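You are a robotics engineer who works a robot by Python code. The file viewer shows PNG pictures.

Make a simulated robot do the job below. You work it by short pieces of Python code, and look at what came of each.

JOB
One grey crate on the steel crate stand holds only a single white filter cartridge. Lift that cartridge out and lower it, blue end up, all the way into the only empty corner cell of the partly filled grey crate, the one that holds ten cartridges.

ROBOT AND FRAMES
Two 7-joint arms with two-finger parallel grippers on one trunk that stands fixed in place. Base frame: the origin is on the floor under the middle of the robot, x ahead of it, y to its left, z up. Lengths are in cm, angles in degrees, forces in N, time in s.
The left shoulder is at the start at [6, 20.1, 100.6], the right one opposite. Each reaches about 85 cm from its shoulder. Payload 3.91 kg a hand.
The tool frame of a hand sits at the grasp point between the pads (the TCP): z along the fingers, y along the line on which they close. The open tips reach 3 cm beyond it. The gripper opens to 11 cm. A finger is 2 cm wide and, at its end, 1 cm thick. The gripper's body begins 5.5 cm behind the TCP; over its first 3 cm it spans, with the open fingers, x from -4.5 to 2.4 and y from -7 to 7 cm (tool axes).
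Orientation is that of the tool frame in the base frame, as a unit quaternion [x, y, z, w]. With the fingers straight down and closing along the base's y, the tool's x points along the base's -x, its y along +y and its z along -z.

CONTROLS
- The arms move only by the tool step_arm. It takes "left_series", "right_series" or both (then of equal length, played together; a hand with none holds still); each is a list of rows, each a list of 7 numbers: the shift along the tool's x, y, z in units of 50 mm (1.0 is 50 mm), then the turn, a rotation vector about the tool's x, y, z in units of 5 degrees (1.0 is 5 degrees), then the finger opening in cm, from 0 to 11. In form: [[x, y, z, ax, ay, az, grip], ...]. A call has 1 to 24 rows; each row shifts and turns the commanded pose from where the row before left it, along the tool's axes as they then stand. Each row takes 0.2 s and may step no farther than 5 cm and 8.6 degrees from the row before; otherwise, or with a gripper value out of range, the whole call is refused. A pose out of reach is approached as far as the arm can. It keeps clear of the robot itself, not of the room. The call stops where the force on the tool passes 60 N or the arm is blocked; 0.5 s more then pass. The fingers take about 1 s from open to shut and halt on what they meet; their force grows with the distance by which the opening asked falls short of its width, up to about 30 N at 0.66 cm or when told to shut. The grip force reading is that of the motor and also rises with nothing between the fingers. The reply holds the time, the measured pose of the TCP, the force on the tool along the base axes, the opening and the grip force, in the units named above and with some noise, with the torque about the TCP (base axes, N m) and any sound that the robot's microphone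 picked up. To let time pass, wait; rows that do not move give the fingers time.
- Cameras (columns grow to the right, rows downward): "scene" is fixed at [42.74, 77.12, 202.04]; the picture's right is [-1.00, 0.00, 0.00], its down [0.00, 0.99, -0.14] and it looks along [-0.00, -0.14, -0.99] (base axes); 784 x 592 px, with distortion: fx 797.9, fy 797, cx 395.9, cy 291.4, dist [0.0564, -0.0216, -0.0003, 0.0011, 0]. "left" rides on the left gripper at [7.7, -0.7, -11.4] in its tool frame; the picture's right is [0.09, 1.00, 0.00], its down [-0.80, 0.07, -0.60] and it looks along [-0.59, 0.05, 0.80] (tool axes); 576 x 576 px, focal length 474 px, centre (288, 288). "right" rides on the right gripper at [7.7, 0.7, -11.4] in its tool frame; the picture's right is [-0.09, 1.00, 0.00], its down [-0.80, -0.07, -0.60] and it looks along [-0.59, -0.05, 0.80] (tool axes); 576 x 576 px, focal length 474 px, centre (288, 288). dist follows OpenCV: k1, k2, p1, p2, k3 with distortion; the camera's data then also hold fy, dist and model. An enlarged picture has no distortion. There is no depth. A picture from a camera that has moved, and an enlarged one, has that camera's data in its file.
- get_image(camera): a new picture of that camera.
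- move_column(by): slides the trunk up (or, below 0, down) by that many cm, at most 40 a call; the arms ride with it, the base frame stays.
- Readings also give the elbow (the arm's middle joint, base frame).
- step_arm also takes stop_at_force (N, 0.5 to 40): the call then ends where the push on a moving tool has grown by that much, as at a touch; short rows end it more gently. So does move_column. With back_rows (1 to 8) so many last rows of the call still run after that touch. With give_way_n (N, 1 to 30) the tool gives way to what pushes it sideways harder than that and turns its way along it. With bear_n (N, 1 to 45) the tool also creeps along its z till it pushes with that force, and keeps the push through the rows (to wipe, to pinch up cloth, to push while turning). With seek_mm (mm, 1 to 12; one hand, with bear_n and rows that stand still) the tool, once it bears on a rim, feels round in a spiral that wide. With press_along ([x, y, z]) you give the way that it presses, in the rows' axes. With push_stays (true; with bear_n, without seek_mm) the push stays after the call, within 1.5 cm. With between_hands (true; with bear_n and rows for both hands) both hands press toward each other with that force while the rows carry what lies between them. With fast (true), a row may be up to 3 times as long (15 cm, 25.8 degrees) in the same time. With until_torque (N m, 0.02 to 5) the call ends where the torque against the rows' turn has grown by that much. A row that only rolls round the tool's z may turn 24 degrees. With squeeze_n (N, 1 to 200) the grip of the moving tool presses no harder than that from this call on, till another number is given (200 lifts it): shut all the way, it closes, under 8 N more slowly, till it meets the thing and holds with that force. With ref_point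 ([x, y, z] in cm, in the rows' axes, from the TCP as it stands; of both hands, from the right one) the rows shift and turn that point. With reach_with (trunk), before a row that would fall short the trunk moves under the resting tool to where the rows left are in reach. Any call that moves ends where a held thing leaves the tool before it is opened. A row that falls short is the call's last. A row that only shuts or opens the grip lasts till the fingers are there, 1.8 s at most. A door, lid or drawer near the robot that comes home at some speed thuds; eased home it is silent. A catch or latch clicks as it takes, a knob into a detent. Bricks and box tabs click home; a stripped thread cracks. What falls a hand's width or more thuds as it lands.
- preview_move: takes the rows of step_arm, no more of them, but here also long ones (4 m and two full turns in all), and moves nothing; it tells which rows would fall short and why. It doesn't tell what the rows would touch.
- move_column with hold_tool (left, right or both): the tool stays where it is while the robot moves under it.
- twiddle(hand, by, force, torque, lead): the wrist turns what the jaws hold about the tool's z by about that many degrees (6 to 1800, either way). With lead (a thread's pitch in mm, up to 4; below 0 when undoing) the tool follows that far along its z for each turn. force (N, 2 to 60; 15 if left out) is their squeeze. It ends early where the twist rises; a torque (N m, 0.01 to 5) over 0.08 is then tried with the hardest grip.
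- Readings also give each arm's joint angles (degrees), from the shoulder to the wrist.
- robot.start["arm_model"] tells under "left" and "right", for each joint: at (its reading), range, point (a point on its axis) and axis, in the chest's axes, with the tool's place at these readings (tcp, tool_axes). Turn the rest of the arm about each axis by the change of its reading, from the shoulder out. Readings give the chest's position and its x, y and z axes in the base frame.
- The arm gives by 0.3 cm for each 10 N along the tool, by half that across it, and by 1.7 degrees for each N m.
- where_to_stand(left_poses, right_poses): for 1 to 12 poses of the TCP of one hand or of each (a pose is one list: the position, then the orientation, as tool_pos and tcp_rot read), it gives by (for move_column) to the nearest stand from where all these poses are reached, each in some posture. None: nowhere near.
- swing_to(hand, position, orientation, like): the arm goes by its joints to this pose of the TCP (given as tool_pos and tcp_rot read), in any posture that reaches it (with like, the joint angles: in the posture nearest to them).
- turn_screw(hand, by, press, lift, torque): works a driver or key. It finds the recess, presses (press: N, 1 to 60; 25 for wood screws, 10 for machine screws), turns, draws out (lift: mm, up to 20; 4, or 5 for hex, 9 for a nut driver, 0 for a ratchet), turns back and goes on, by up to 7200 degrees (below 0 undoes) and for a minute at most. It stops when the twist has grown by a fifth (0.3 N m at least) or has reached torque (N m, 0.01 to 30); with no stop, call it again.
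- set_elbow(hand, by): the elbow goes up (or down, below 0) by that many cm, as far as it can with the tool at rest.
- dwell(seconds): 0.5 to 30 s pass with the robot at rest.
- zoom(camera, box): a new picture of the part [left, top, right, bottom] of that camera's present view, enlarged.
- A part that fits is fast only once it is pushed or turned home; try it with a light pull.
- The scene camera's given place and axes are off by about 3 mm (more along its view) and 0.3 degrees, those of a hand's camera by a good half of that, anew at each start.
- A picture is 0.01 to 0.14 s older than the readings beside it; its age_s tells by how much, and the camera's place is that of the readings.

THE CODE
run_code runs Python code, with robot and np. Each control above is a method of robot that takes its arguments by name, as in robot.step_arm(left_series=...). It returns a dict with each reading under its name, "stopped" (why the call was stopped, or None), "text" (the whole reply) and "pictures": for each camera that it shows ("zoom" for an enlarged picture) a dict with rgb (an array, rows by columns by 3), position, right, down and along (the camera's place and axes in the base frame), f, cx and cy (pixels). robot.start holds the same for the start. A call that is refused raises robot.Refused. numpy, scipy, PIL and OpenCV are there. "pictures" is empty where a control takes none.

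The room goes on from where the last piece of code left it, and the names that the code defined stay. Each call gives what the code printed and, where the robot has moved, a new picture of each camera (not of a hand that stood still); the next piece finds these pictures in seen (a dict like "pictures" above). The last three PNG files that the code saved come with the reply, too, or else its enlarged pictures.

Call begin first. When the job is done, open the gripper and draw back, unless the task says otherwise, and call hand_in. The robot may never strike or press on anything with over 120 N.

Request:
begin()

```text
The code runs in /workdir/runs/start0.
t: 0.0
left_tool_pos: [18.21, 56.84, 98.57]
left_tcp_rot: [0.0, 1.0, -0.001, -0.002]
left_contact_force: [0.1, -0.6, 0.6]
left_torque: [-0.01, 0.0, 0.0]
left_opening: 10.97
left_gripper_force: 0.1
left_joint angles: [59.9, -1.0, -6.5, 98.0, -8.8, 64.7, -63.9]
left_elbow: [5.55, 31.46, 132.52]
right_tool_pos: [44.36, 5.45, 92.49]
right_tcp_rot: [0.0, 1.0, -0.002, -0.001]
right_contact_force: [0.1, -0.6, 0.2]
right_torque: [0.02, -0.02, 0.02]
right_opening: 10.99
right_gripper_force: 0.2
right_joint angles: [-42.7, 46.0, -9.4, 86.2, -10.9, 60.5, 41.8]
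right_elbow: [23.85, -12.84, 128.18]
trunk travel left (down, up): [-45.0, 14.0]
chest position: [0.09, 0.21, 100.73]
chest axes: [[1.0, 0.0, -0.0012], [0.0, 1.0, -0.0014], [0.0012, 0.0014, 1.0]]
at 0 s; pictures: scene, right, left
```

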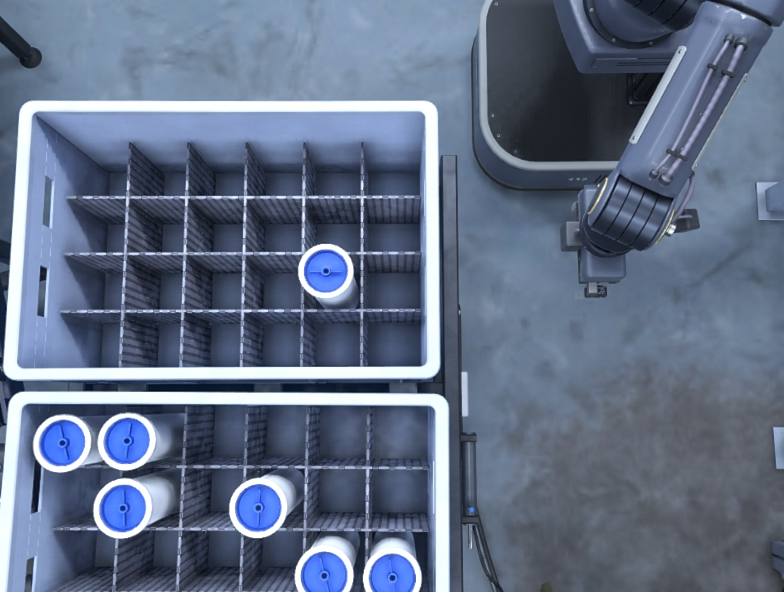

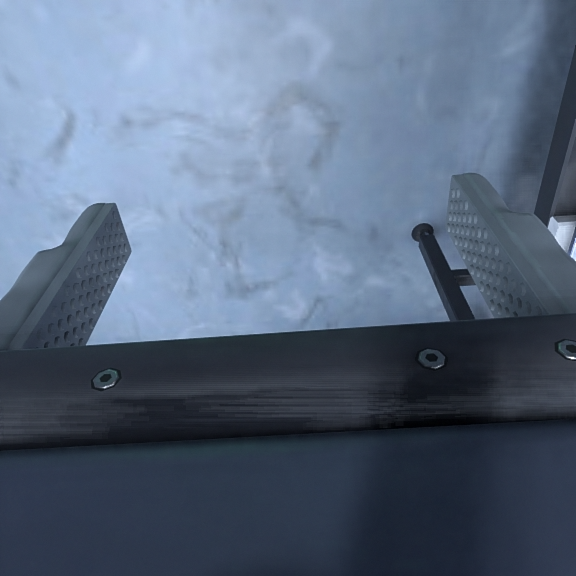

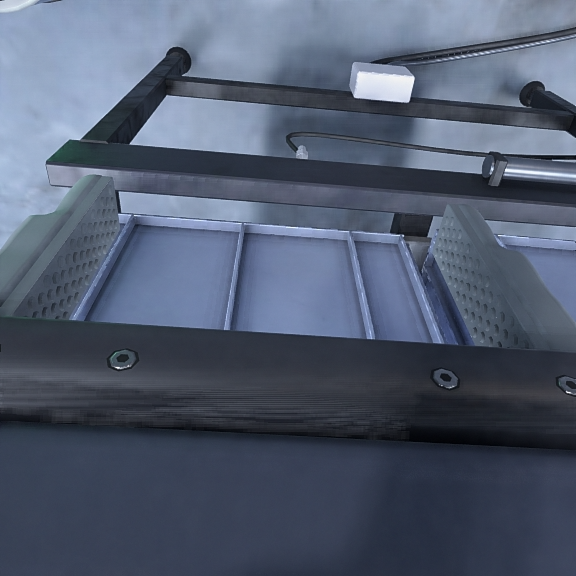

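```python
print(robot.start.keys())
for k,v in robot.start.items():
    if k!='pictures': print(k, v)
for k,v in robot.start['pictures'].items():
    print(k, {a:b for a,b in v.items() if a!='rgb'})
z=robot.zoom(camera='scene', box=[0,380,470,592])
print({a:b for a,b in z['pictures']['zoom'].items() if a!='rgb'})
z2=robot.zoom(camera='scene', box=[250,200,450,400])
```

```text
dict_keys(['stopped', 'text', 't', 'left_tool_pos', 'left_tcp_rot', 'left_contact_force', 'left_torque', 'left_opening', 'left_gripper_force', 'left_joint angles', 'left_elbow', 'right_tool_pos', 'right_tcp_rot', 'right_contact_force', 'right_torque', 'right_opening', 'right_gripper_force', 'right_joint angles', 'right_elbow', 'trunk travel left (down, up)', 'chest position', 'chest axes', 'pictures', 'arm_model'])
stopped None
text t: 0.0
left_tool_pos: [18.21, 56.84, 98.57]
left_tcp_rot: [0.0, 1.0, -0.001, -0.002]
left_contact_force: [0.1, -0.6, 0.6]
left_torque: [-0.01, 0.0, 0.0]
left_opening: 10.97
left_gripper_force: 0.1
left_joint angles: [59.9, -1.0, -6.5, 98.0, -8.8, 64.7, -63.9]
left_elbow: [5.55, 31.46, 132.52]
right_tool_pos: [44.36, 5.45, 92.49]
right_tcp_rot: [0.0, 1.0, -0.002, -0.001]
right_contact_force: [0.1, -0.6, 0.2]
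right_torque: [0.02, -0.02, 0.02]
right_opening: 10.99
right_gripper_force: 0.2
right_joint angles: [-42.7, 46.0, -9.4, 86.2, -10.9, 60.5, 41.8]
right_elbow: [23.85, -12.84, 128.18]
trunk travel left (down, up): [-45.0, 14.0]
chest position: [0.09, 0.21, 100.73]
chest axes: [[1.0, 0.0, -0.0012], [0.0, 1.0, -0.0014], [0.0012, 0.0014, 1.0]]
t 0.0
left_tool_pos [18.21, 56.84, 98.57]
left_tcp_rot [0.0, 1.0, -0.001, -0.002]
left_contact_force [0.1, -0.6, 0.6]
left_torque [-0.01, 0.0, 0.0]
left_opening 10.97
left_gripper_force 0.1
left_joint angles [59.9, -1.0, -6.5, 98.0, -8.8, 64.7, -63.9]
left_elbow [5.55, 31.46, 132.52]
right_tool_pos [44.36, 5.45, 92.49]
right_tcp_rot [0.0, 1.0, -0.002, -0.001]
right_contact_force [0.1, -0.6, 0.2]
right_torque [0.02, -0.02, 0.02]
right_opening 10.99
right_gripper_force 0.2
right_joint angles [-42.7, 46.0, -9.4, 86.2, -10.9, 60.5, 41.8]
right_elbow [23.85, -12.84, 128.18]
trunk travel left (down, up) [-45.0, 14.0]
chest position [0.09, 0.21, 100.73]
chest axes [[1.0, 0.0, -0.0012], [0.0, 1.0, -0.0014], [0.0012, 0.0014, 1.0]]
arm_model {'left': {'at': [59.92, -0.99, -6.5, 97.97, -8.84, 64.74, -63.94], 'range': [[-129.0, 129.0], [-84.0, 118.0], [-147.0, 147.0], [2.0, 152.0], [-164.0, 164.0], [-115.0, 115.0], [-172.0, 172.0]], 'point': [[5.89, 14.51, -15.07], [5.88, 20.0, 0.06], [5.78, 23.33, 9.64], [5.54, 31.08, 31.99], [9.52, 39.19, 27.75], [17.96, 56.45, 18.74], [17.97, 56.46, 11.74]], 'axis': [[-0.0012, 0.3416, 0.9399], [-0.8652, 0.471, -0.1723], [0.0098, -0.3276, -0.9448], [-0.9163, 0.3753, -0.1396], [-0.3978, -0.8133, 0.4246], [-0.8984, 0.4392, -0.0005], [-0.0014, -0.0018, 1.0]], 'slides': [False, False, False, False, False, False, False], 'tcp': [17.99, 56.49, -1.76], 'tool_axes': [[-1.0, -0.0001, -0.0014], [-0.0001, 1.0, 0.0018], [0.0014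, 0.0018, -1.0]]}, 'right': {'at': [-42.71, 45.95, -9.43, 86.16, -10.88, 60.52, 41.81], 'range': [[-129.0, 129.0], [-84.0, 118.0], [-147.0, 147.0], [2.0, 152.0], [-164.0, 164.0], [-115.0, 115.0], [-172.0, 172.0]], 'point': [[5.89, -14.74, -15.11], [5.88, -20.28, 0.0], [11.22, -18.06, 8.33], [23.7, -12.89, 27.76], [30.18, -7.09, 22.87], [43.96, 5.24, 12.47], [43.97, 5.25, 5.47]], 'axis': [[0.0012, 0.3442, -0.9389], [-0.6786, 0.6899, 0.2521], [0.5272, 0.2184, 0.8212], [-0.5856, 0.7936, 0.1648], [0.6496, 0.5812, -0.4902], [-0.6666, 0.7454, 0.0003], [0.0015, 0.0017, -1.0]], 'slides': [False, False, False, False, False, False, False], 'tcp': [43.99, 5.27, -8.03], 'tool_axes': [[-1.0, 0.0, -0.0015], [0.0, 1.0, 0.0017], [0.0015, 0.0017, -1.0]]}}
scene {'position': array([ 42.74,  77.12, 202.04]), 'right': array([-1.    ,  0.0027,  0.    ]), 'down': array([ 0.0027,  0.9897, -0.1432]), 'along': array([-4.000e-04, -1.432e-01, -9.897e-01]), 'f': 797.9, 'cx': 395.9, 'cy': 291.4, 'fy': 797.0, 'dist': array([ 0.0564, -0.0216, -0.0003,  0.0011,  0.    ]), 'model': 'radial', 'age_s': 0.037}
right {'position': array([ 36.45,   6.22, 103.67]), 'right': array([ 0.0877,  0.9961, -0.0017]), 'down': array([ 0.8021, -0.0697,  0.5931]), 'along': array([ 0.5907, -0.0533, -0.8051]), 'f': 473.5, 'cx': 288.0, 'cy': 288.0, 'age_s': 0.042}
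left {'position': array([ 10.6 ,  56.02, 110.13]), 'right': array([-0.0889,  0.996 , -0.0013]), 'down': array([0.8023, 0.0724, 0.5925]), 'along': array([ 0.5903,  0.0517, -0.8056]), 'f': 473.5, 'cx': 288.0, 'cy': 288.0, 'age_s': 0.035}
{'position': array([ 42.74,  77.12, 202.04]), 'right': array([-1.    ,  0.0027,  0.    ]), 'down': array([ 0.0027,  0.9897, -0.1432]), 'along': array([-4.000e-04, -1.432e-01, -9.897e-01]), 'f': 1343.8, 'cx': 659.4, 'cy': 82.5, 'age_s': 0.037}
at 0 s; pictures: 002_zoom.png, 003_zoom.png
```

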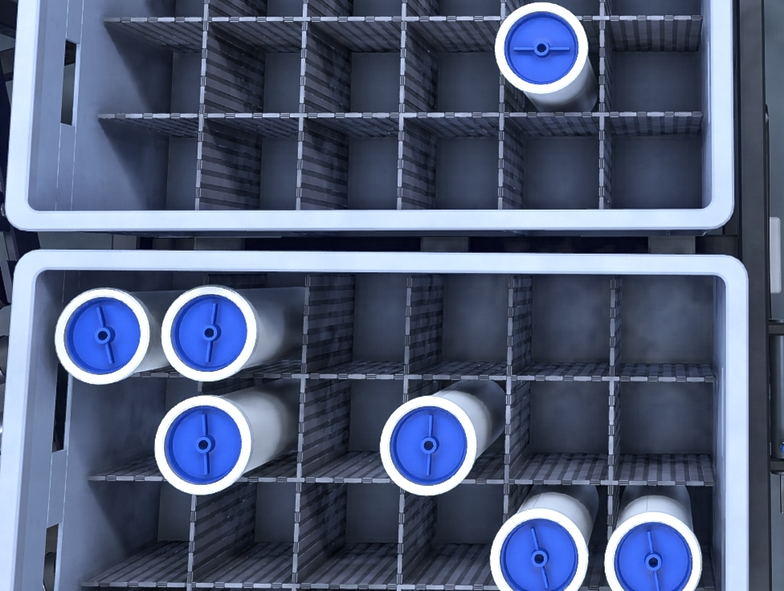

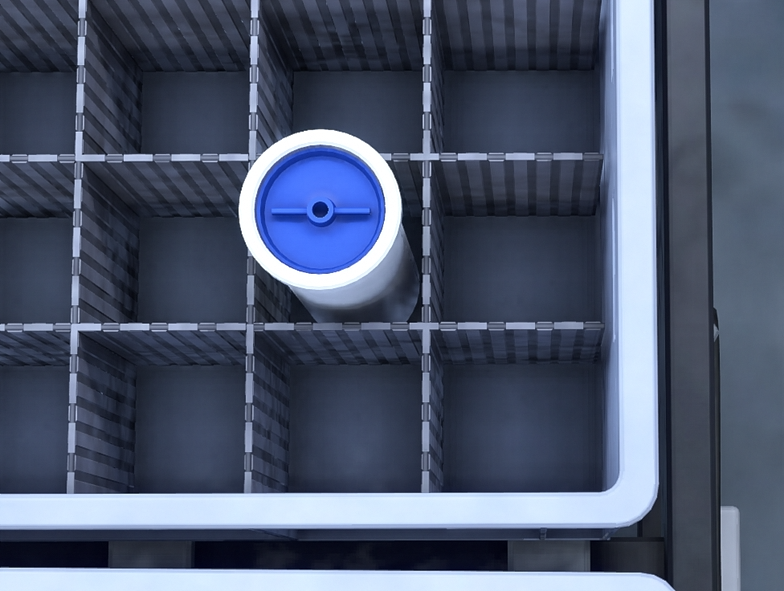

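```python
import cv2
from scipy.spatial.transform import Rotation as R, Slerp
from PIL import Image
np.set_printoptions(precision=2, suppress=True)
state={'r':robot.start}
def upd(r):
    state['r']=r; return r
def pose(h='left'):
    r=state['r']; return np.array(r[h+'_tool_pos'],float), R.from_quat(r[h+'_tcp_rot'])
def rows_between(p0,R0,p1,R1,grip,ds=3.0,da=6.0,n=None):
    p0=np.array(p0,float);p1=np.array(p1,float)
    rv=(R0.inv()*R1).as_rotvec(); ang=np.degrees(np.linalg.norm(rv))
    if n is None: n=max(1,int(np.ceil(np.linalg.norm(p1-p0)/ds)),int(np.ceil(ang/da)))
    rows=[];Rc=R0
    for i in range(n):
        d=Rc.inv().apply((p1-p0)/n)
        rows.append([*(d/5.0),*(np.degrees(rv)/n/5.0),grip])
        Rc=Rc*R.from_rotvec(rv/n)
    return [[float(x) for x in r] for r in rows]
def brief(r,h='left'):
    print('t',r.get('t'),'stopped',r['stopped'],'pos',r[h+'_tool_pos'],'rot',r[h+'_tcp_rot'],'F',r[h+'_contact_force'],'T',r[h+'_torque'],'open',r[h+'_opening'],'gf',r[h+'_gripper_force'],'q',r[h+'_joint angles'],'elbow',r[h+'_elbow'])
def goto(p1,R1=None,grip=11,h='left',ds=3.0,da=6.0,**kw):
    p0,R0=pose(h)
    if R1 is None: R1=R0
    rows=rows_between(p0,R0,p1,R1,grip,ds,da)
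    for i in range(0,len(rows),24):
        r=upd(robot.step_arm(**{h+'_series':rows[i:i+24]},**kw))
        if r['stopped']: break
    brief(r,h); return r
def prev(p1,R1=None,grip=11,h='left'):
    p0,R0=pose(h)
    if R1 is None: R1=R0
    rows=rows_between(p0,R0,p1,R1,grip,n=12)
    r=robot.preview_move(**{h+'_series':rows}); print(r['text']); return r
def ray(c,u,v):
    if 'dist' in c and c.get('dist') is not None:
        K=np.array([[c['f'],0,c['cx']],[0,c.get('fy',c['f']),c['cy']],[0,0,1]])
        x,y=cv2.undistortPoints(np.array([[[u,v]]],float),K,np.array(c['dist']))[0,0]
    else:
        x=(u-c['cx'])/c['f']; y=(v-c['cy'])/c['f']
    d=np.array(c['along'])+x*np.array(c['right'])+y*np.array(c['down'])
    return np.array(c['position'],float), d/np.linalg.norm(d)
def atz(c,u,v,z):
    o,d=ray(c,u,v); return o+d*(z-o[2])/d[2]
def proj(c,P):
    P=np.atleast_2d(np.array(P,float))-np.array(c['position'])
    X=np.c_[P@np.array(c['right']),P@np.array(c['down']),P@np.array(c['along'])]
    K=np.array([[c['f'],0,c['cx']],[0,c.get('fy',c['f']),c['cy']],[0,0,1]])
    dist=np.array(c['dist']) if c.get('dist') is not None else np.zeros(5)
    return cv2.projectPoints(X,np.zeros(3),np.zeros(3),K,dist)[0][:,0]
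def tri(obs):
    A=np.zeros((3,3));b=np.zeros(3)
    rs=[ray(*o) for o in obs]
    for o,d in rs:
        M=np.eye(3)-np.outer(d,d);A+=M;b+=M@o
    P=np.linalg.solve(A,b)
    return P,[float(np.round(np.linalg.norm(np.cross(P-o,d)),2)) for o,d in rs]
def ori(az,tilt,flip=False):
    # fingers tilted from straight down toward azimuth az; camera on the near/lower side (flip: far/upper side)
    Rr=R.from_euler('z',az,degrees=True)*R.from_euler('y',-tilt,degrees=True)*R.from_quat([0,1,0,0])
    if flip: Rr=Rr*R.from_euler('z',180,degrees=True)
    return Rr
S0=robot.start['pictures']['scene']
zA=z['pictures']['zoom']; zB=z2['pictures']['zoom']
for zz in (85,90,95):
    print(zz,[atz(S0,u,v,zz) for u,v in [(20,101),(438,101),(441,381),(4,381),(449,394)]])
r=upd(robot.move_column(by=13.5)); brief(r); print(r['text'])
prev([24,58,135],ori(20,0))
```

```text
85 [array([99.6 , 30.86, 85.  ]), array([36.18, 30.75, 85.  ]), array([36.16, 73.41, 85.  ]), array([99.27, 73.11, 85.  ]), array([35.02, 75.29, 85.  ])]
90 [array([97.17, 32.84, 90.  ]), array([36.46, 32.73, 90.  ]), array([36.44, 73.57, 90.  ]), array([96.86, 73.28, 90.  ]), array([35.35, 75.37, 90.  ])]
95 [array([94.74, 34.82, 95.  ]), array([36.74, 34.71, 95.  ]), array([36.72, 73.73, 95.  ]), array([94.44, 73.45, 95.  ]), array([35.68, 75.45, 95.  ])]
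t 2.2 stopped None pos [18.32, 56.8, 112.07] rot [0.0, 1.0, -0.001, -0.002] F [-0.1, 0.1, 0.6] T [0.0, -0.02, 0.03] open 10.97 gf 0.2 q [57.1, -1.1, -9.2, 97.7, -9.0, 65.2, -63.8] elbow [5.56, 31.12, 145.94]
t: 2.2
left_tool_pos: [18.32, 56.8, 112.07]
left_tcp_rot: [0.0, 1.0, -0.001, -0.002]
left_contact_force: [-0.1, 0.1, 0.6]
left_torque: [0.0, -0.02, 0.03]
left_opening: 10.97
left_gripper_force: 0.2
left_joint angles: [57.1, -1.1, -9.2, 97.7, -9.0, 65.2, -63.8]
left_elbow: [5.56, 31.12, 145.94]
right_tool_pos: [44.25, 5.48, 105.82]
right_tcp_rot: [0.0, 1.0, -0.002, -0.001]
right_contact_force: [0.7, 0.7, -0.3]
right_torque: [0.01, 0.03, -0.02]
right_opening: 10.99
right_gripper_force: 0.1
right_joint angles: [-42.8, 45.8, -9.5, 86.0, -10.8, 60.8, 41.7]
right_elbow: [24.01, -12.78, 141.48]
trunk travel left (down, up): [-58.5, 0.5]
chest position: [0.27, 0.1, 113.84]
chest axes: [[1.0, 0.0, -0.0013], [0.0, 1.0, -0.0013], [0.0013, 0.0013, 1.0]]
every row is in reach
at 2 s; pictures: scene, right, left
```

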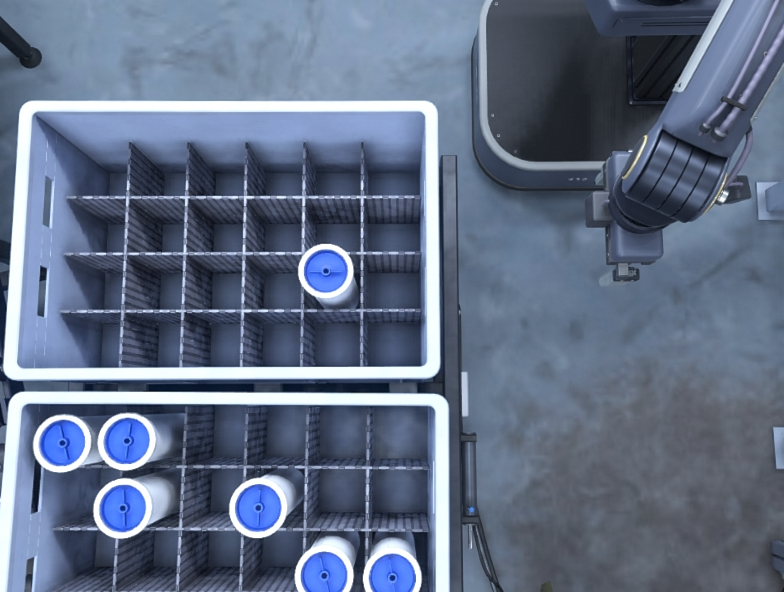

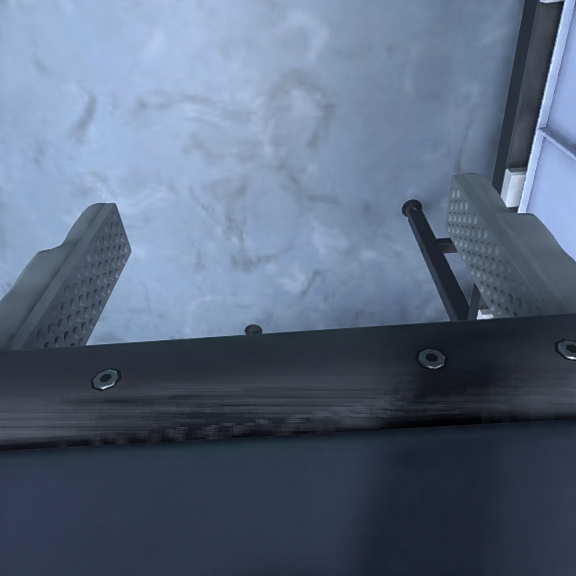

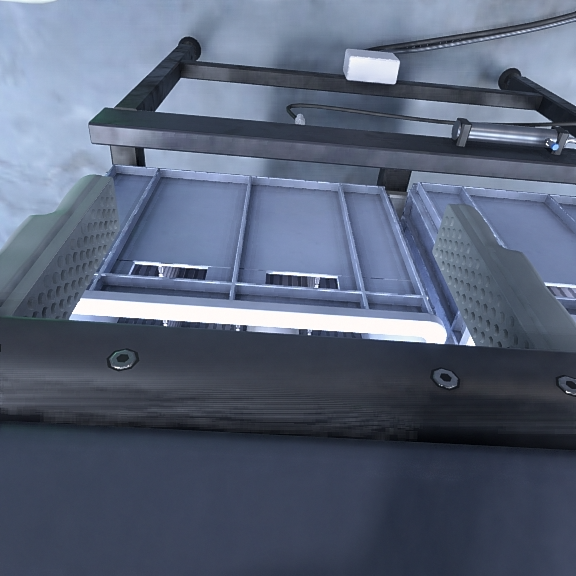

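```python
views=[dict(seen['left'])]
prev([32,64,140],ori(40,25))
r=goto([20,57,130],ori(15,5))
r=goto([32,64,140],ori(40,25))
```

```text
every row is in reach
t 4.7 stopped None pos [19.62, 56.81, 130.13] rot [-0.128, 0.991, 0.006, 0.045] F [0.5, -0.3, -0.2] T [-0.02, -0.01, 0.01] open 10.97 gf 0.1 q [53.5, -6.6, -6.3, 71.4, -6.8, 94.0, -47.7] elbow [3.86, 28.62, 146.48]
t 6.5 stopped None pos [32.2, 64.02, 140.0] rot [-0.337, 0.916, 0.076, 0.205] F [-0.3, 0.0, 0.4] T [-0.01, 0.04, -0.03] open 10.97 gf 0.1 q [49.3, 9.7, 3.8, 36.3, -10.2, 93.8, -13.4] elbow [9.6, 35.58, 143.96]
at 6 s; pictures: scene, left
```

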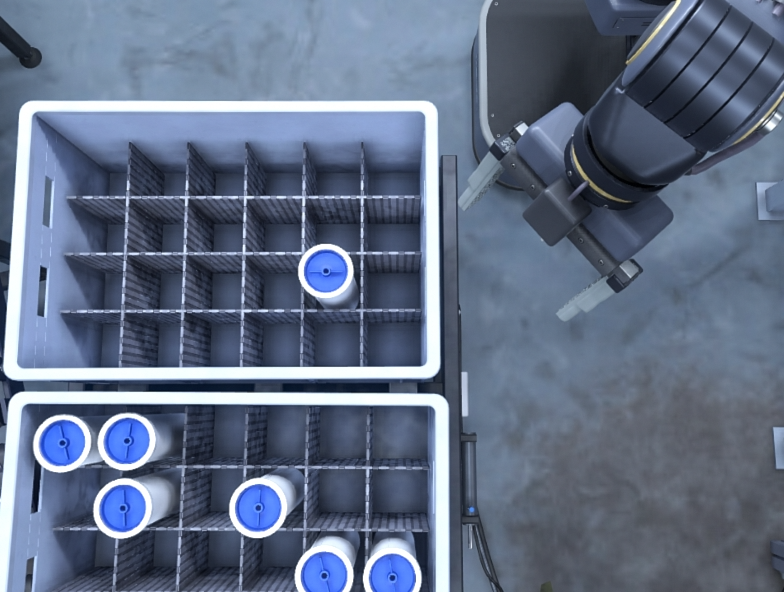

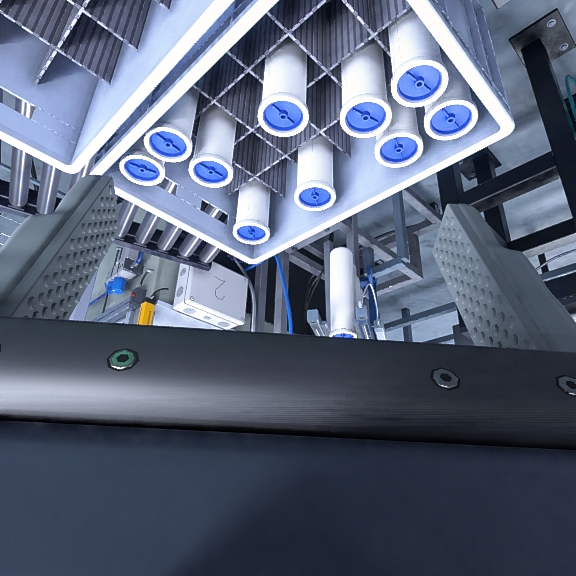

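```python
views.append(dict(seen['left']))
V1=views[-1]
for a,b in [((63,443),(142,168)),((128,440),(168,143)),((123,508),(211,170)),((259,507),(284,116)),((324,575),(365,116)),((393,577),(420,81))]:
    print(tri([(S0,*a),(V1,*b)]))
prev([33,62,130],ori(25,5))
r=goto([33,62,130],ori(25,5))
```

```text
(array([88.9 , 81.62, 88.85]), [0.22, 0.22])
(array([79.89, 81.33, 89.2 ]), [0.18, 0.18])
(array([80.29, 90.46, 88.72]), [0.21, 0.21])
(array([61.61, 90.43, 89.43]), [0.18, 0.18])
(array([52.81, 99.38, 88.84]), [0.32, 0.32])
(array([43.46, 99.73, 88.71]), [0.3, 0.3])
every row is in reach
t 7.9 stopped None pos [32.73, 61.92, 129.99] rot [-0.213, 0.976, 0.009, 0.04] F [-1.6, -0.3, 0.2] T [0.01, 0.02, 0.0] open 10.97 gf 0.0 q [48.1, 15.4, 3.6, 44.3, -13.6, 100.8, -25.7] elbow [12.03, 37.65, 142.24]
at 8 s; pictures: scene, left
```

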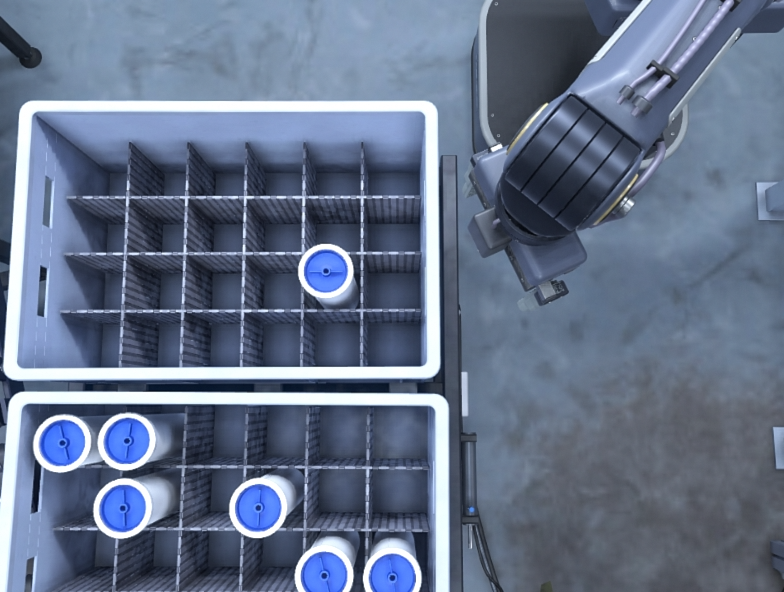

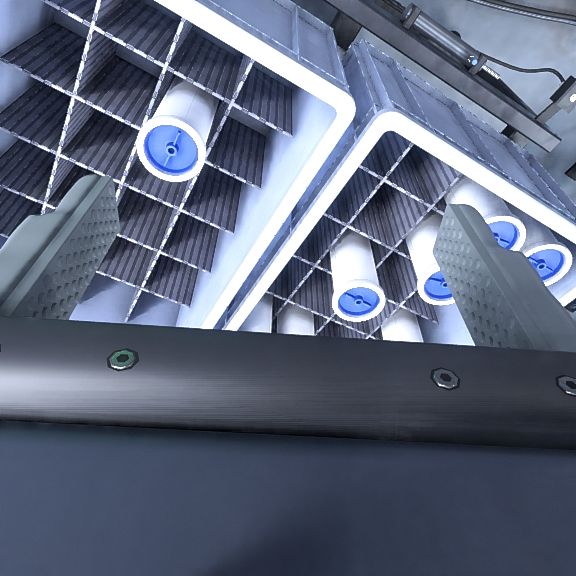

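```python
V2=dict(seen['left']); views.append(V2)
print(tri([(S0,326,271),(V2,172,150)]))
a=robot.zoom(camera='left',box=[90,40,270,220])['pictures']['zoom']
b=robot.zoom(camera='left',box=[290,70,490,270])['pictures']['zoom']
c=robot.zoom(camera='scene',box=[290,360,470,540])['pictures']['zoom']
Z2a,Z2b,ZSc=a,b,c
for q in (a,b,c): print(q['rgb'].shape,q['f'],q['cx'],q['cy'])
```

```text
(array([52.68, 57.85, 89.62]), [0.03, 0.03])
(576, 576, 3) 1515.3 633.6 793.6
(576, 576, 3) 1363.8 -5.8 627.8
(591, 784, 3) 2634.1 444.4 -226.6
at 8 s; pictures: 014_zoom.png, 015_zoom.png, 016_zoom.png
```

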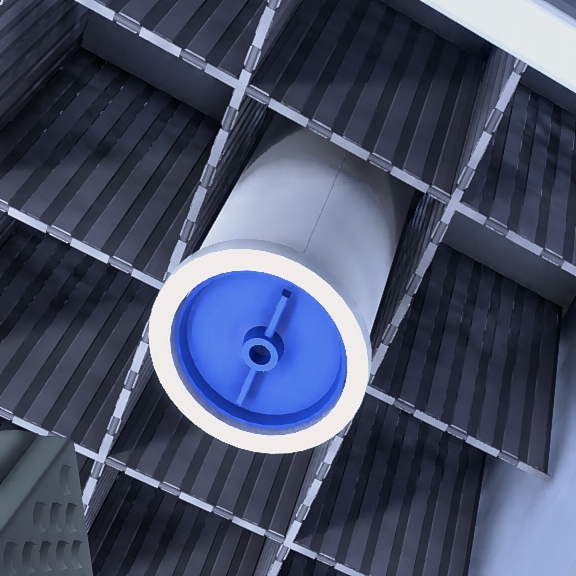

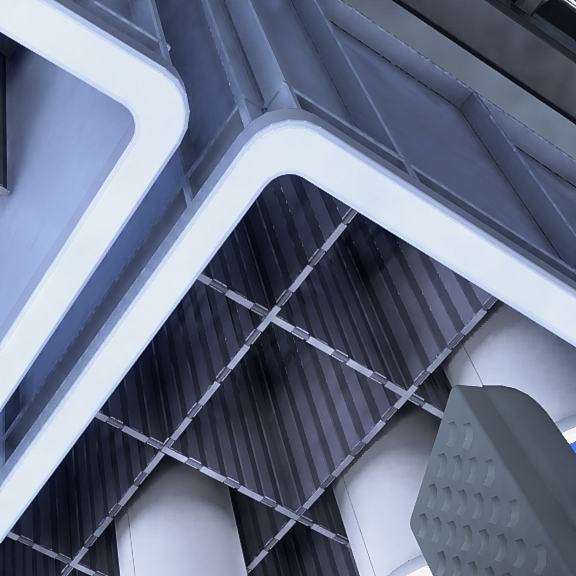

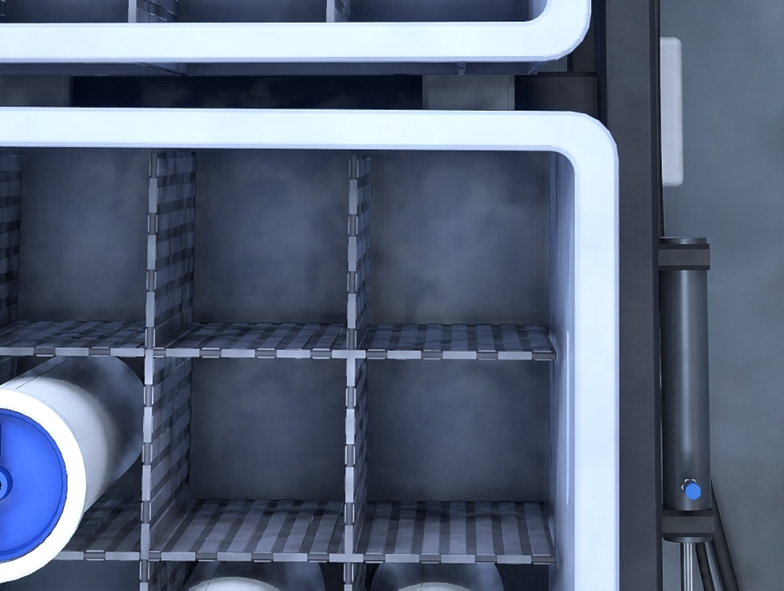

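```python
for n,o in [('x11',[(ZSc,352,354),(Z2b,271,316)]),('x12',[(ZSc,350,557),(Z2b,411,394)]),('x21',[(ZSc,149,352),(Z2b,164,449)]),
 ('rim in tgt',[(ZSc,568,157),(Z2b,289,175)]),('rim in src',[(ZSc,541,14),(Z2b,132,113)]),
 ('src a',[(zB,427,326),(Z2a,453,202)]),('src b',[(zB,427,157),(Z2a,244,86)]),('boss',[(zB,320,209),(Z2a,260,354)])]:
    print(n,tri(o))
def circ(P):
    P=np.array(P)[:,:2];A=np.c_[2*P,np.ones(len(P))];b=(P**2).sum(1);s=np.linalg.lstsq(A,b,rcond=None)[0]
    r=np.sqrt(s[2]+s[0]**2+s[1]**2);return s[:2],r,np.std(np.linalg.norm(P-s[:2],axis=1))
def whitering(c,u,v,rad,thr=215):
    im=c['rgb'].astype(int);m=(im.min(2)>thr).astype(np.uint8)
    mm=np.zeros_like(m);cv2.circle(mm,(u,v),rad,1,-1);m*=mm
    cs,h=cv2.findContours(m,cv2.RETR_CCOMP,cv2.CHAIN_APPROX_NONE)
    cs=sorted(cs,key=cv2.contourArea,reverse=True)
    return cs[0][:,0],cs[1][:,0]
for zz in (88.5,89,89.5,90):
  for c,u,v,rad in ((zB,320,209,90),(Z2a,260,352,125)):
    o,i=whitering(c,u,v,rad)
    print(zz,circ([atz(c,*p,zz) for p in o[::3]]),circ([atz(c,*p,zz) for p in i[::3]]))
```

```text
x11 (array([47.12, 85.99, 79.42]), [0.18, 0.18])
x12 (array([47.14, 95.01, 79.39]), [0.12, 0.12])
x21 (array([56.35, 85.87, 79.38]), [0.17, 0.17])
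rim in tgt (array([37.71, 77.18, 92.1 ]), [0.09, 0.09])
rim in src (array([38.81, 71.18, 91.41]), [0.18, 0.18])
src a (array([47.99, 62.28, 80.03]), [0.13, 0.13])
src b (array([47.95, 53.47, 80.29]), [0.02, 0.02])
boss (array([52.71, 57.82, 89.76]), [0.05, 0.05])
88.5 (array([52.83, 57.64]), np.float64(3.9323856244794113), np.float64(0.014815643585975414)) (array([52.83, 57.64]), np.float64(3.241185509460927), np.float64(0.015129600325372547))
88.5 (array([53.49, 57.76]), np.float64(3.9564845188756976), np.float64(0.011818324414241285)) (array([53.5 , 57.76]), np.float64(3.2305980473897655), np.float64(0.011895901079165714))
89 (array([52.79, 57.72]), np.float64(3.915068442762097), np.float64(0.014750399427150392)) (array([52.79, 57.72]), np.float64(3.2269121894448913), np.float64(0.015062973584464318))
89 (array([53.22, 57.76]), np.float64(3.9186885261469255), np.float64(0.011705424868824123)) (array([53.23, 57.76]), np.float64(3.199736392370809), np.float64(0.011782260449826783))
89.5 (array([52.74, 57.81]), np.float64(3.8977512610437923), np.float64(0.014685155268325296)) (array([52.74, 57.81]), np.float64(3.212638869427858), np.float64(0.014996346843556671))
89.5 (array([52.95, 57.76]), np.float64(3.8808925334175295), np.float64(0.011592525323407153)) (array([52.96, 57.76]), np.float64(3.1688747373523647), np.float64(0.0116686198204883))
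90 (array([52.7 , 57.89]), np.float64(3.8804340793258314), np.float64(0.014619911109500559)) (array([52.7 , 57.89]), np.float64(3.1983655494105236), np.float64(0.014929720102648567))
90 (array([52.68, 57.76]), np.float64(3.843096540688437), np.float64(0.011479625777990434)) (array([52.69, 57.76]), np.float64(3.1380130823341585), np.float64(0.011554979191149829))
at 8 s; pictures: none, as the robot has not moved
```

```python
for n,uv in [('W in',(575,250)),('W in',(574,560)),('W out',(618,250)),('S in',(500,150)),('S in',(50,146)),('S out',(500,111)),('src N out',(450,63)),('src N in',(450,21))]:
    print(n,atz(ZSc,*uv,91.7))
for n,uv in [('div end',(553,357)),('div S end',(353,153)),('x11',(352,354))]:
    print(n,atz(ZSc,*uv,79.7))
# floor height: base of dividers
for zz in (58,60,62,64):
    print(zz,atz(zB,443,216,zz),atz(zB,141,216,zz),atz(zB,289,367,zz))
print('tops',atz(zB,427,157,80),atz(zB,78,158,80),atz(zB,251,327,80))
def wrist(p,Rr): return np.array(p)-Rr.apply([0,0,20.5])
for az in (70,80,90):
  for th in (30,35,40):
    Rr=ori(az,th)
    out=[]
    for zg in (88.5,100,110,122):
        p=np.array([43,82,zg])-Rr.apply([0,0,2.0]); w=wrist(p,Rr)
        s=np.array([6.1,20.1,min(114.4,w[2])]); out.append(np.linalg.norm(w-s))
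    print(az,th,np.array(out))
prev([42,68,122],ori(90,35))
```

```text
W in [37.36 81.03 91.7 ]
W in [37.53 93.42 91.7 ]
W out [35.59 81.04 91.7 ]
S in [40.43 76.94 91.7 ]
S in [59.1  76.73 91.7 ]
S out [40.42 75.34 91.7 ]
src N out [42.5  73.35 91.7 ]
src N in [42.49 71.6  91.7 ]
div end [37.83 86.24 79.7 ]
div S end [46.94 77.04 79.7 ]
x11 [46.97 86.09 79.7 ]
58 [47.89 52.88 58.  ] [66.59 52.83 58.  ] [57.32 62.25 58.  ]
60 [47.82 53.22 60.  ] [66.26 53.17 60.  ] [57.11 62.45 60.  ]
62 [47.75 53.55 62.  ] [65.93 53.5  62.  ] [56.91 62.66 62.  ]
64 [47.68 53.89 64.  ] [65.6  53.84 64.  ] [56.71 62.87 64.  ]
tops [47.95 53.43 80.  ] [66.33 53.44 80.  ] [57.09 62.42 80.  ]
70 30 [61.05 61.26 62.89 66.79]
70 35 [59.44 59.57 61.07 64.89]
70 40 [57.92 57.99 59.33 63.02]
80 30 [61.68 61.89 63.49 67.36]
80 35 [60.17 60.31 61.79 65.56]
80 40 [58.77 58.84 60.15 63.8 ]
90 30 [62.67 62.87 64.46 68.27]
90 35 [61.34 61.47 62.92 66.63]
90 40 [60.1  60.17 61.45 65.03]
every row is in reach
at 8 s; pictures: scene
```

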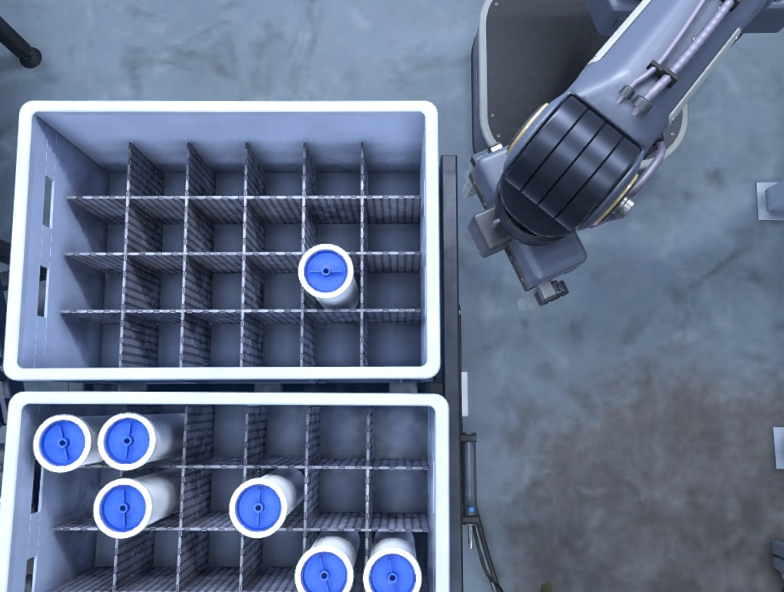

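```python
r=goto([42,68,122],ori(90,35),grip=8)
r=upd(robot.dwell(seconds=0.6)); brief(r)
S=robot.get_image(camera='scene')['pictures']['scene']
uv=proj(S,pose()[0])[0]; print(uv)
u,v=uv.astype(int)
ZF=robot.zoom(camera='scene',box=[int(u-110),int(v-110),int(u+110),int(v+55)])['pictures']['zoom']
PF=pose()
```

```text
t 10.8 stopped None pos [42.07, 68.3, 121.98] rot [0.676, -0.674, -0.212, -0.21] F [0.3, 0.5, -0.6] T [0.01, 0.0, -0.02] open 7.99 gf 0.0 q [29.0, 23.2, -10.4, 58.3, -41.0, 66.1, 59.0] elbow [17.66, 36.7, 140.84]
t 11.4 stopped None pos [42.06, 68.31, 122.0] rot [0.676, -0.674, -0.211, -0.21] F [-0.7, 0.5, -0.2] T [0.0, 0.0, -0.04] open 7.99 gf 0.0 q [29.0, 23.2, -10.3, 58.3, -40.9, 66.0, 58.8] elbow [17.39, 36.9, 140.93]
[402.41 318.54]
at 11 s; pictures: scene, left, 022_zoom.png
```

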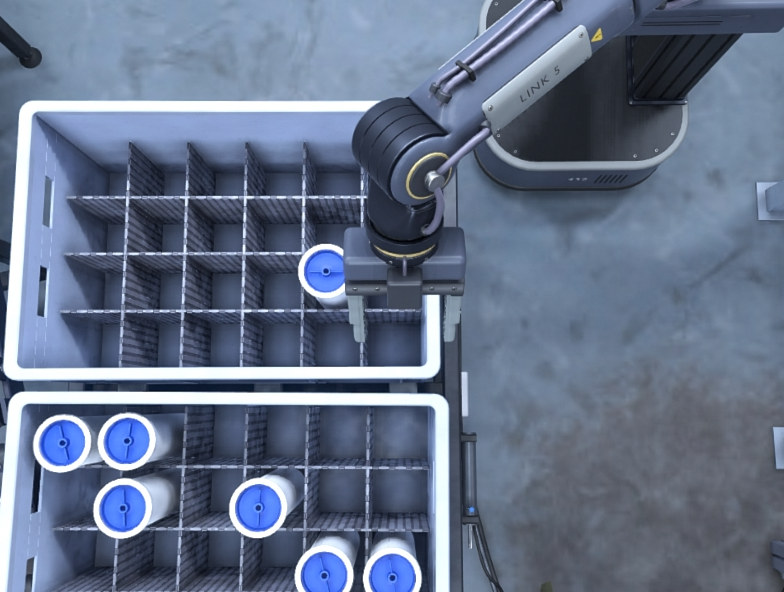

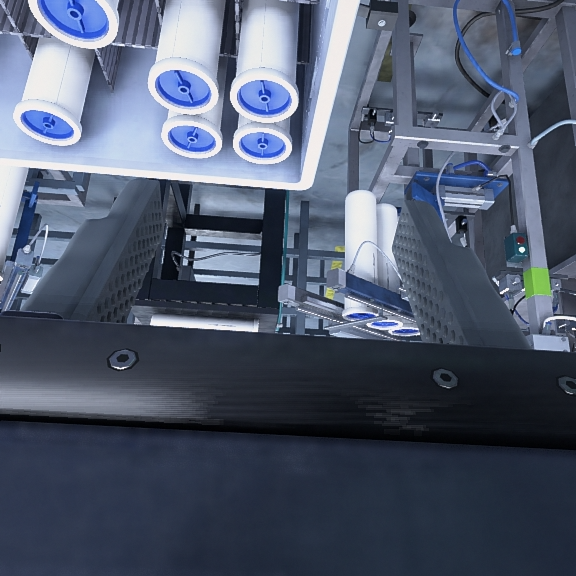

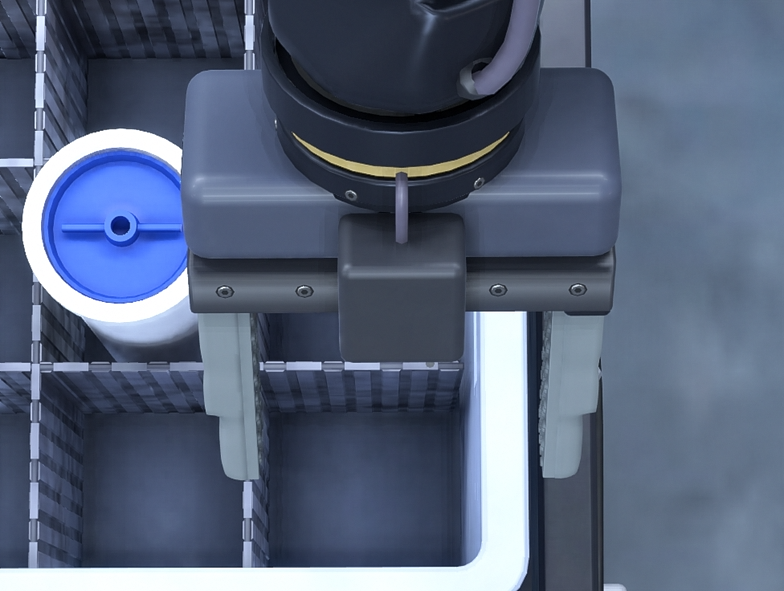

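```python
V3=dict(seen['left']); views.append(V3)
Z3=robot.zoom(camera='left',box=[130,0,330,200])['pictures']['zoom']
Z3b=robot.zoom(camera='left',box=[300,170,470,340])['pictures']['zoom']
p,Rr=PF
for n,P in [('L tip top',[-1,-4,3]),('R tip top',[-1,4,3]),('L tip bot',[1,-4,3]),('R tip bot',[1,4,3])]:
    print(n,proj(ZF,p+Rr.apply(P)))
print(tri([(S0,324,575),(V3,184,86)]),tri([(S0,393,577),(V3,264,97)]))
```

```text
L tip top [[254.84 491.01]]
R tip top [[532.62 489.37]]
L tip bot [[256.41 437.8 ]]
R tip bot [[529.67 436.2 ]]
(array([52.84, 99.56, 88.7 ]), [0.27, 0.27]) (array([43.62, 99.84, 88.94]), [0.41, 0.41])
at 11 s; pictures: 024_zoom.png, 025_zoom.png
```

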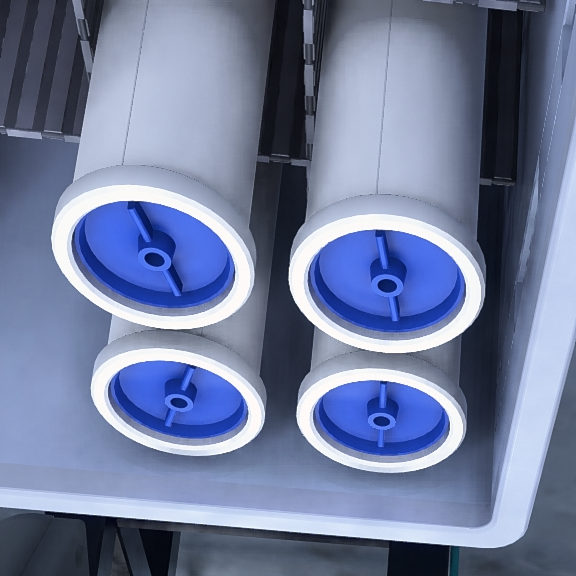

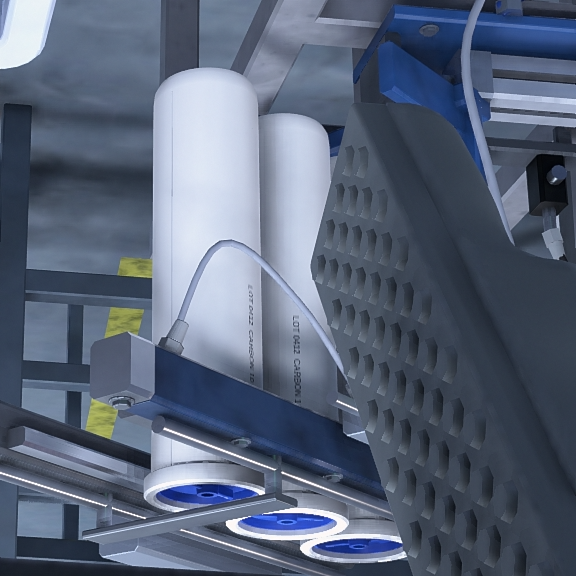

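```python
RG=ori(90,36); zh=RG.apply([0,0,1]); print(zh)
C0=np.array([52.8,57.9,89.1])
prev(C0-zh*16,RG)
r=goto([52.8,50,115],RG,grip=11)
r=goto(C0-zh*16,RG,grip=11)
r=upd(robot.dwell(seconds=0.5)); brief(r)
```

```text
[ 0.    0.59 -0.81]
every row is in reach
t 13.5 stopped None pos [52.8, 49.79, 115.04] rot [0.674, -0.67, -0.22, -0.22] F [0.3, 0.1, 0.3] T [0.01, -0.01, 0.02] open 10.99 gf 0.0 q [7.1, 30.9, -8.8, 71.6, -53.7, 70.2, 92.1] elbow [23.04, 32.0, 140.69]
t 15.6 stopped None pos [52.86, 48.57, 101.88] rot [-0.671, 0.673, 0.219, 0.22] F [0.8, -0.2, -0.1] T [-0.05, 0.0, -0.01] open 10.99 gf 0.1 q [9.6, 40.3, -10.7, 80.8, -59.5, 56.5, 106.9] elbow [27.61, 32.53, 136.74]
t 16.1 stopped None pos [52.87, 48.58, 101.91] rot [-0.671, 0.673, 0.22, 0.22] F [-0.8, 0.1, -0.1] T [-0.01, 0.02, -0.02] open 10.99 gf 0.0 q [9.6, 40.3, -10.7, 80.8, -59.5, 56.5, 106.9] elbow [27.61, 32.53, 136.74]
at 16 s; pictures: scene, left
```

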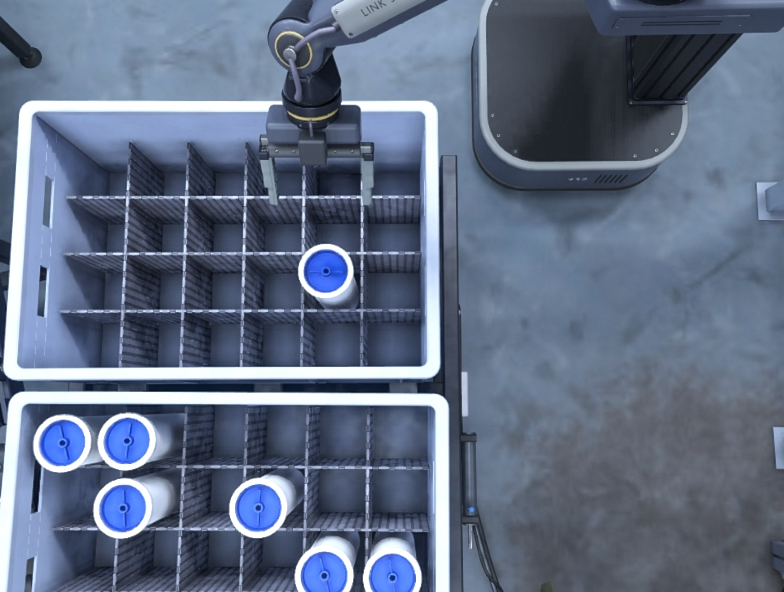

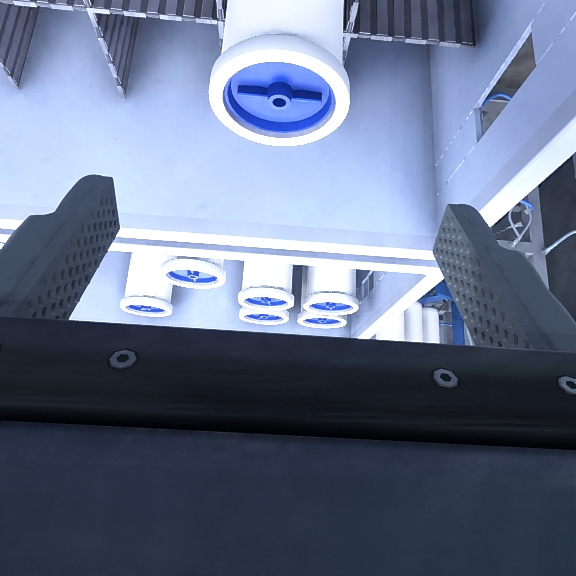

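```python
V4=dict(seen['left']); views.append(V4)
Z4=robot.zoom(camera='left',box=[190,0,370,180])['pictures']['zoom']
r=goto(C0-zh*8,RG,grip=11,ds=2)
r=upd(robot.dwell(seconds=0.5)); brief(r)
Z5=robot.zoom(camera='left',box=[160,30,400,270])['pictures']['zoom']
```

```text
t 17.4 stopped None pos [52.94, 53.17, 95.74] rot [-0.671, 0.675, 0.216, 0.218] F [0.6, 0.0, -0.3] T [0.03, -0.02, -0.01] open 10.99 gf 0.0 q [16.1, 47.7, -12.4, 76.4, -60.1, 48.7, 106.1] elbow [29.85, 34.13, 132.9]
t 17.9 stopped None pos [52.94, 53.16, 95.71] rot [-0.673, 0.673, 0.217, 0.217] F [1.1, 1.1, 0.2] T [0.02, -0.03, 0.02] open 10.99 gf 0.2 q [16.0, 47.7, -12.5, 76.4, -60.2, 48.6, 106.2] elbow [29.85, 34.13, 132.9]
at 18 s; pictures: scene, left, 031_zoom.png, 034_zoom.png
```

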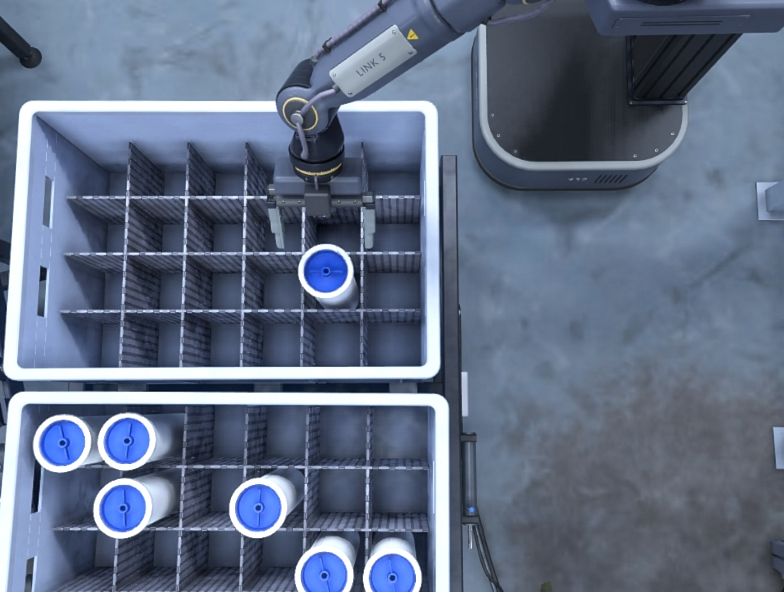

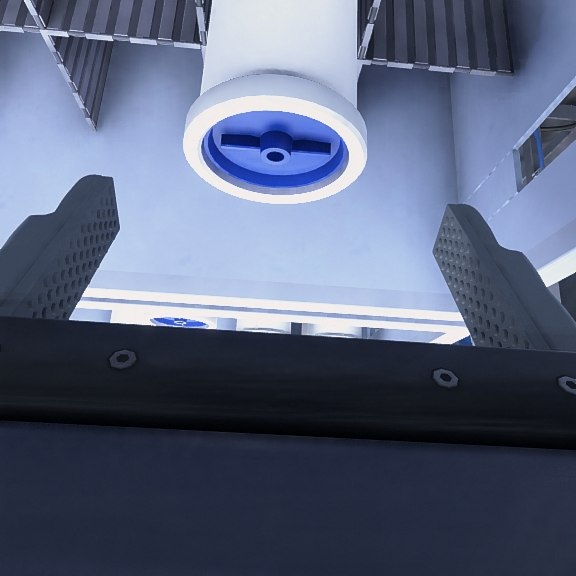

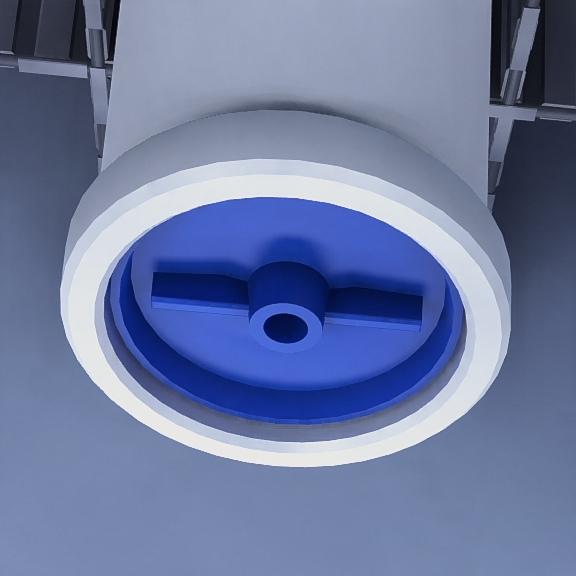

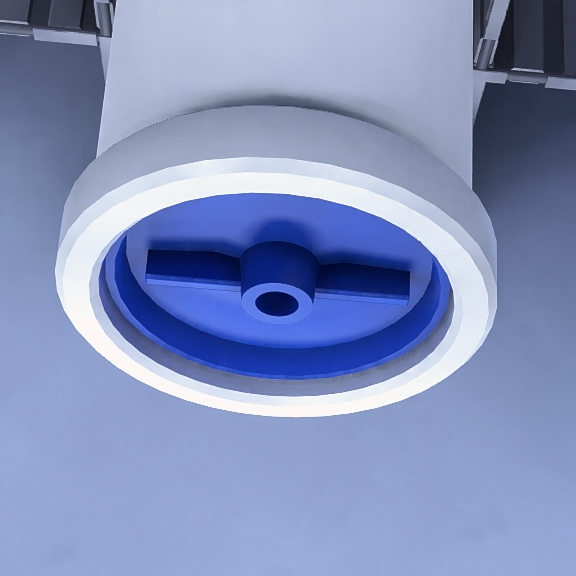

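```python
o4=(Z4,286,328);o5=(Z5,277,303);o2=(Z2a,260,354);oS=(zB,320,209)
for o in ([o4,o5],[o4,o2],[o5,o2],[o4,o5,o2],[o5,oS],[o4,o5,o2,oS]): print(tri(o))
# flat top ring: inner edge points / outer edge points
in5=[(90,285),(260,192),(454,300),(296,396),(130,222),(400,232)]
out5=[(64,282),(262,172),(488,305),(298,417),(110,203),(420,216)]
in4=[(96,303),(270,197),(474,325),(300,450)]
out4=[(69,300),(272,174),(500,335),(300,467)]
for zz in (89.4,89.6,89.8,90,90.2):
    print(zz,circ([atz(Z5,*p,zz) for p in out5]),circ([atz(Z4,*p,zz) for p in out4]))
P,_=tri([o4,o5,o2])
def linedist(c,u,v,P):
    o,d=ray(c,u,v); n=np.cross(d,[0,0,1]); n/=np.linalg.norm(n); return (o-P)@n
print('body',[linedist(Z5,u,v,P) for u,v in [(116,10),(100,140),(473,10),(472,170)]])
print('flange',[linedist(Z5,u,v,P) for u,v in [(60,230),(497,270)]])
for v in (105,157,172):
    o,d=ray(Z5,265,v)
    # hit cylinder r=3.9
    a=d[:2]@d[:2]; oc=o[:2]-P[:2]; b=2*oc@d[:2]; c_=oc@oc-3.9**2; t=(-b-np.sqrt(b*b-4*a*c_))/(2*a); print(v,o+t*d)
```

```text
(array([53.42, 58.75, 88.18]), [0.01, 0.01])
(array([53.33, 57.82, 88.85]), [0.1, 0.1])
(array([53.37, 57.81, 88.75]), [0.08, 0.08])
(array([53.37, 57.83, 88.81]), [0.09, 0.06, 0.12])
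(array([53.11, 57.72, 88.82]), [0.33, 0.33])
(array([53.21, 57.76, 88.88]), [0.21, 0.23, 0.02, 0.44])
89.4 (array([53.46, 57.29]), np.float64(3.6363155929205386), np.float64(0.03321950875588055)) (array([53.42, 57.55]), np.float64(3.698373580883138), np.float64(0.013167434357368814))
89.6 (array([53.46, 56.98]), np.float64(3.5704999260805454), np.float64(0.03261825067884882)) (array([53.42, 57.29]), np.float64(3.6556425169786952), np.float64(0.013015297623024297))
89.8 (array([53.47, 56.67]), np.float64(3.504684259240406), np.float64(0.032016992601818395)) (array([53.42, 57.04]), np.float64(3.6129114530752844), np.float64(0.012863160888681844))
90 (array([53.47, 56.36]), np.float64(3.438868592400179), np.float64(0.03141573452479136)) (array([53.42, 56.79]), np.float64(3.5701803891719233), np.float64(0.0127110241543387))
90.2 (array([53.47, 56.05]), np.float64(3.3730529255606676), np.float64(0.03081447644776027)) (array([53.43, 56.53]), np.float64(3.5274493252677117), np.float64(0.012558887419997871))
body [np.float64(3.513319877520252), np.float64(3.494252266320586), np.float64(-3.3784030424494227), np.float64(-3.382217900142556)]
flange [np.float64(3.9633450405278734), np.float64(-3.829724746716881)]
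105 [53.83 53.95 87.97]
157 [53.77 53.95 88.91]
172 [53.76 53.95 89.17]
at 18 s; pictures: none, as the robot has not moved
```

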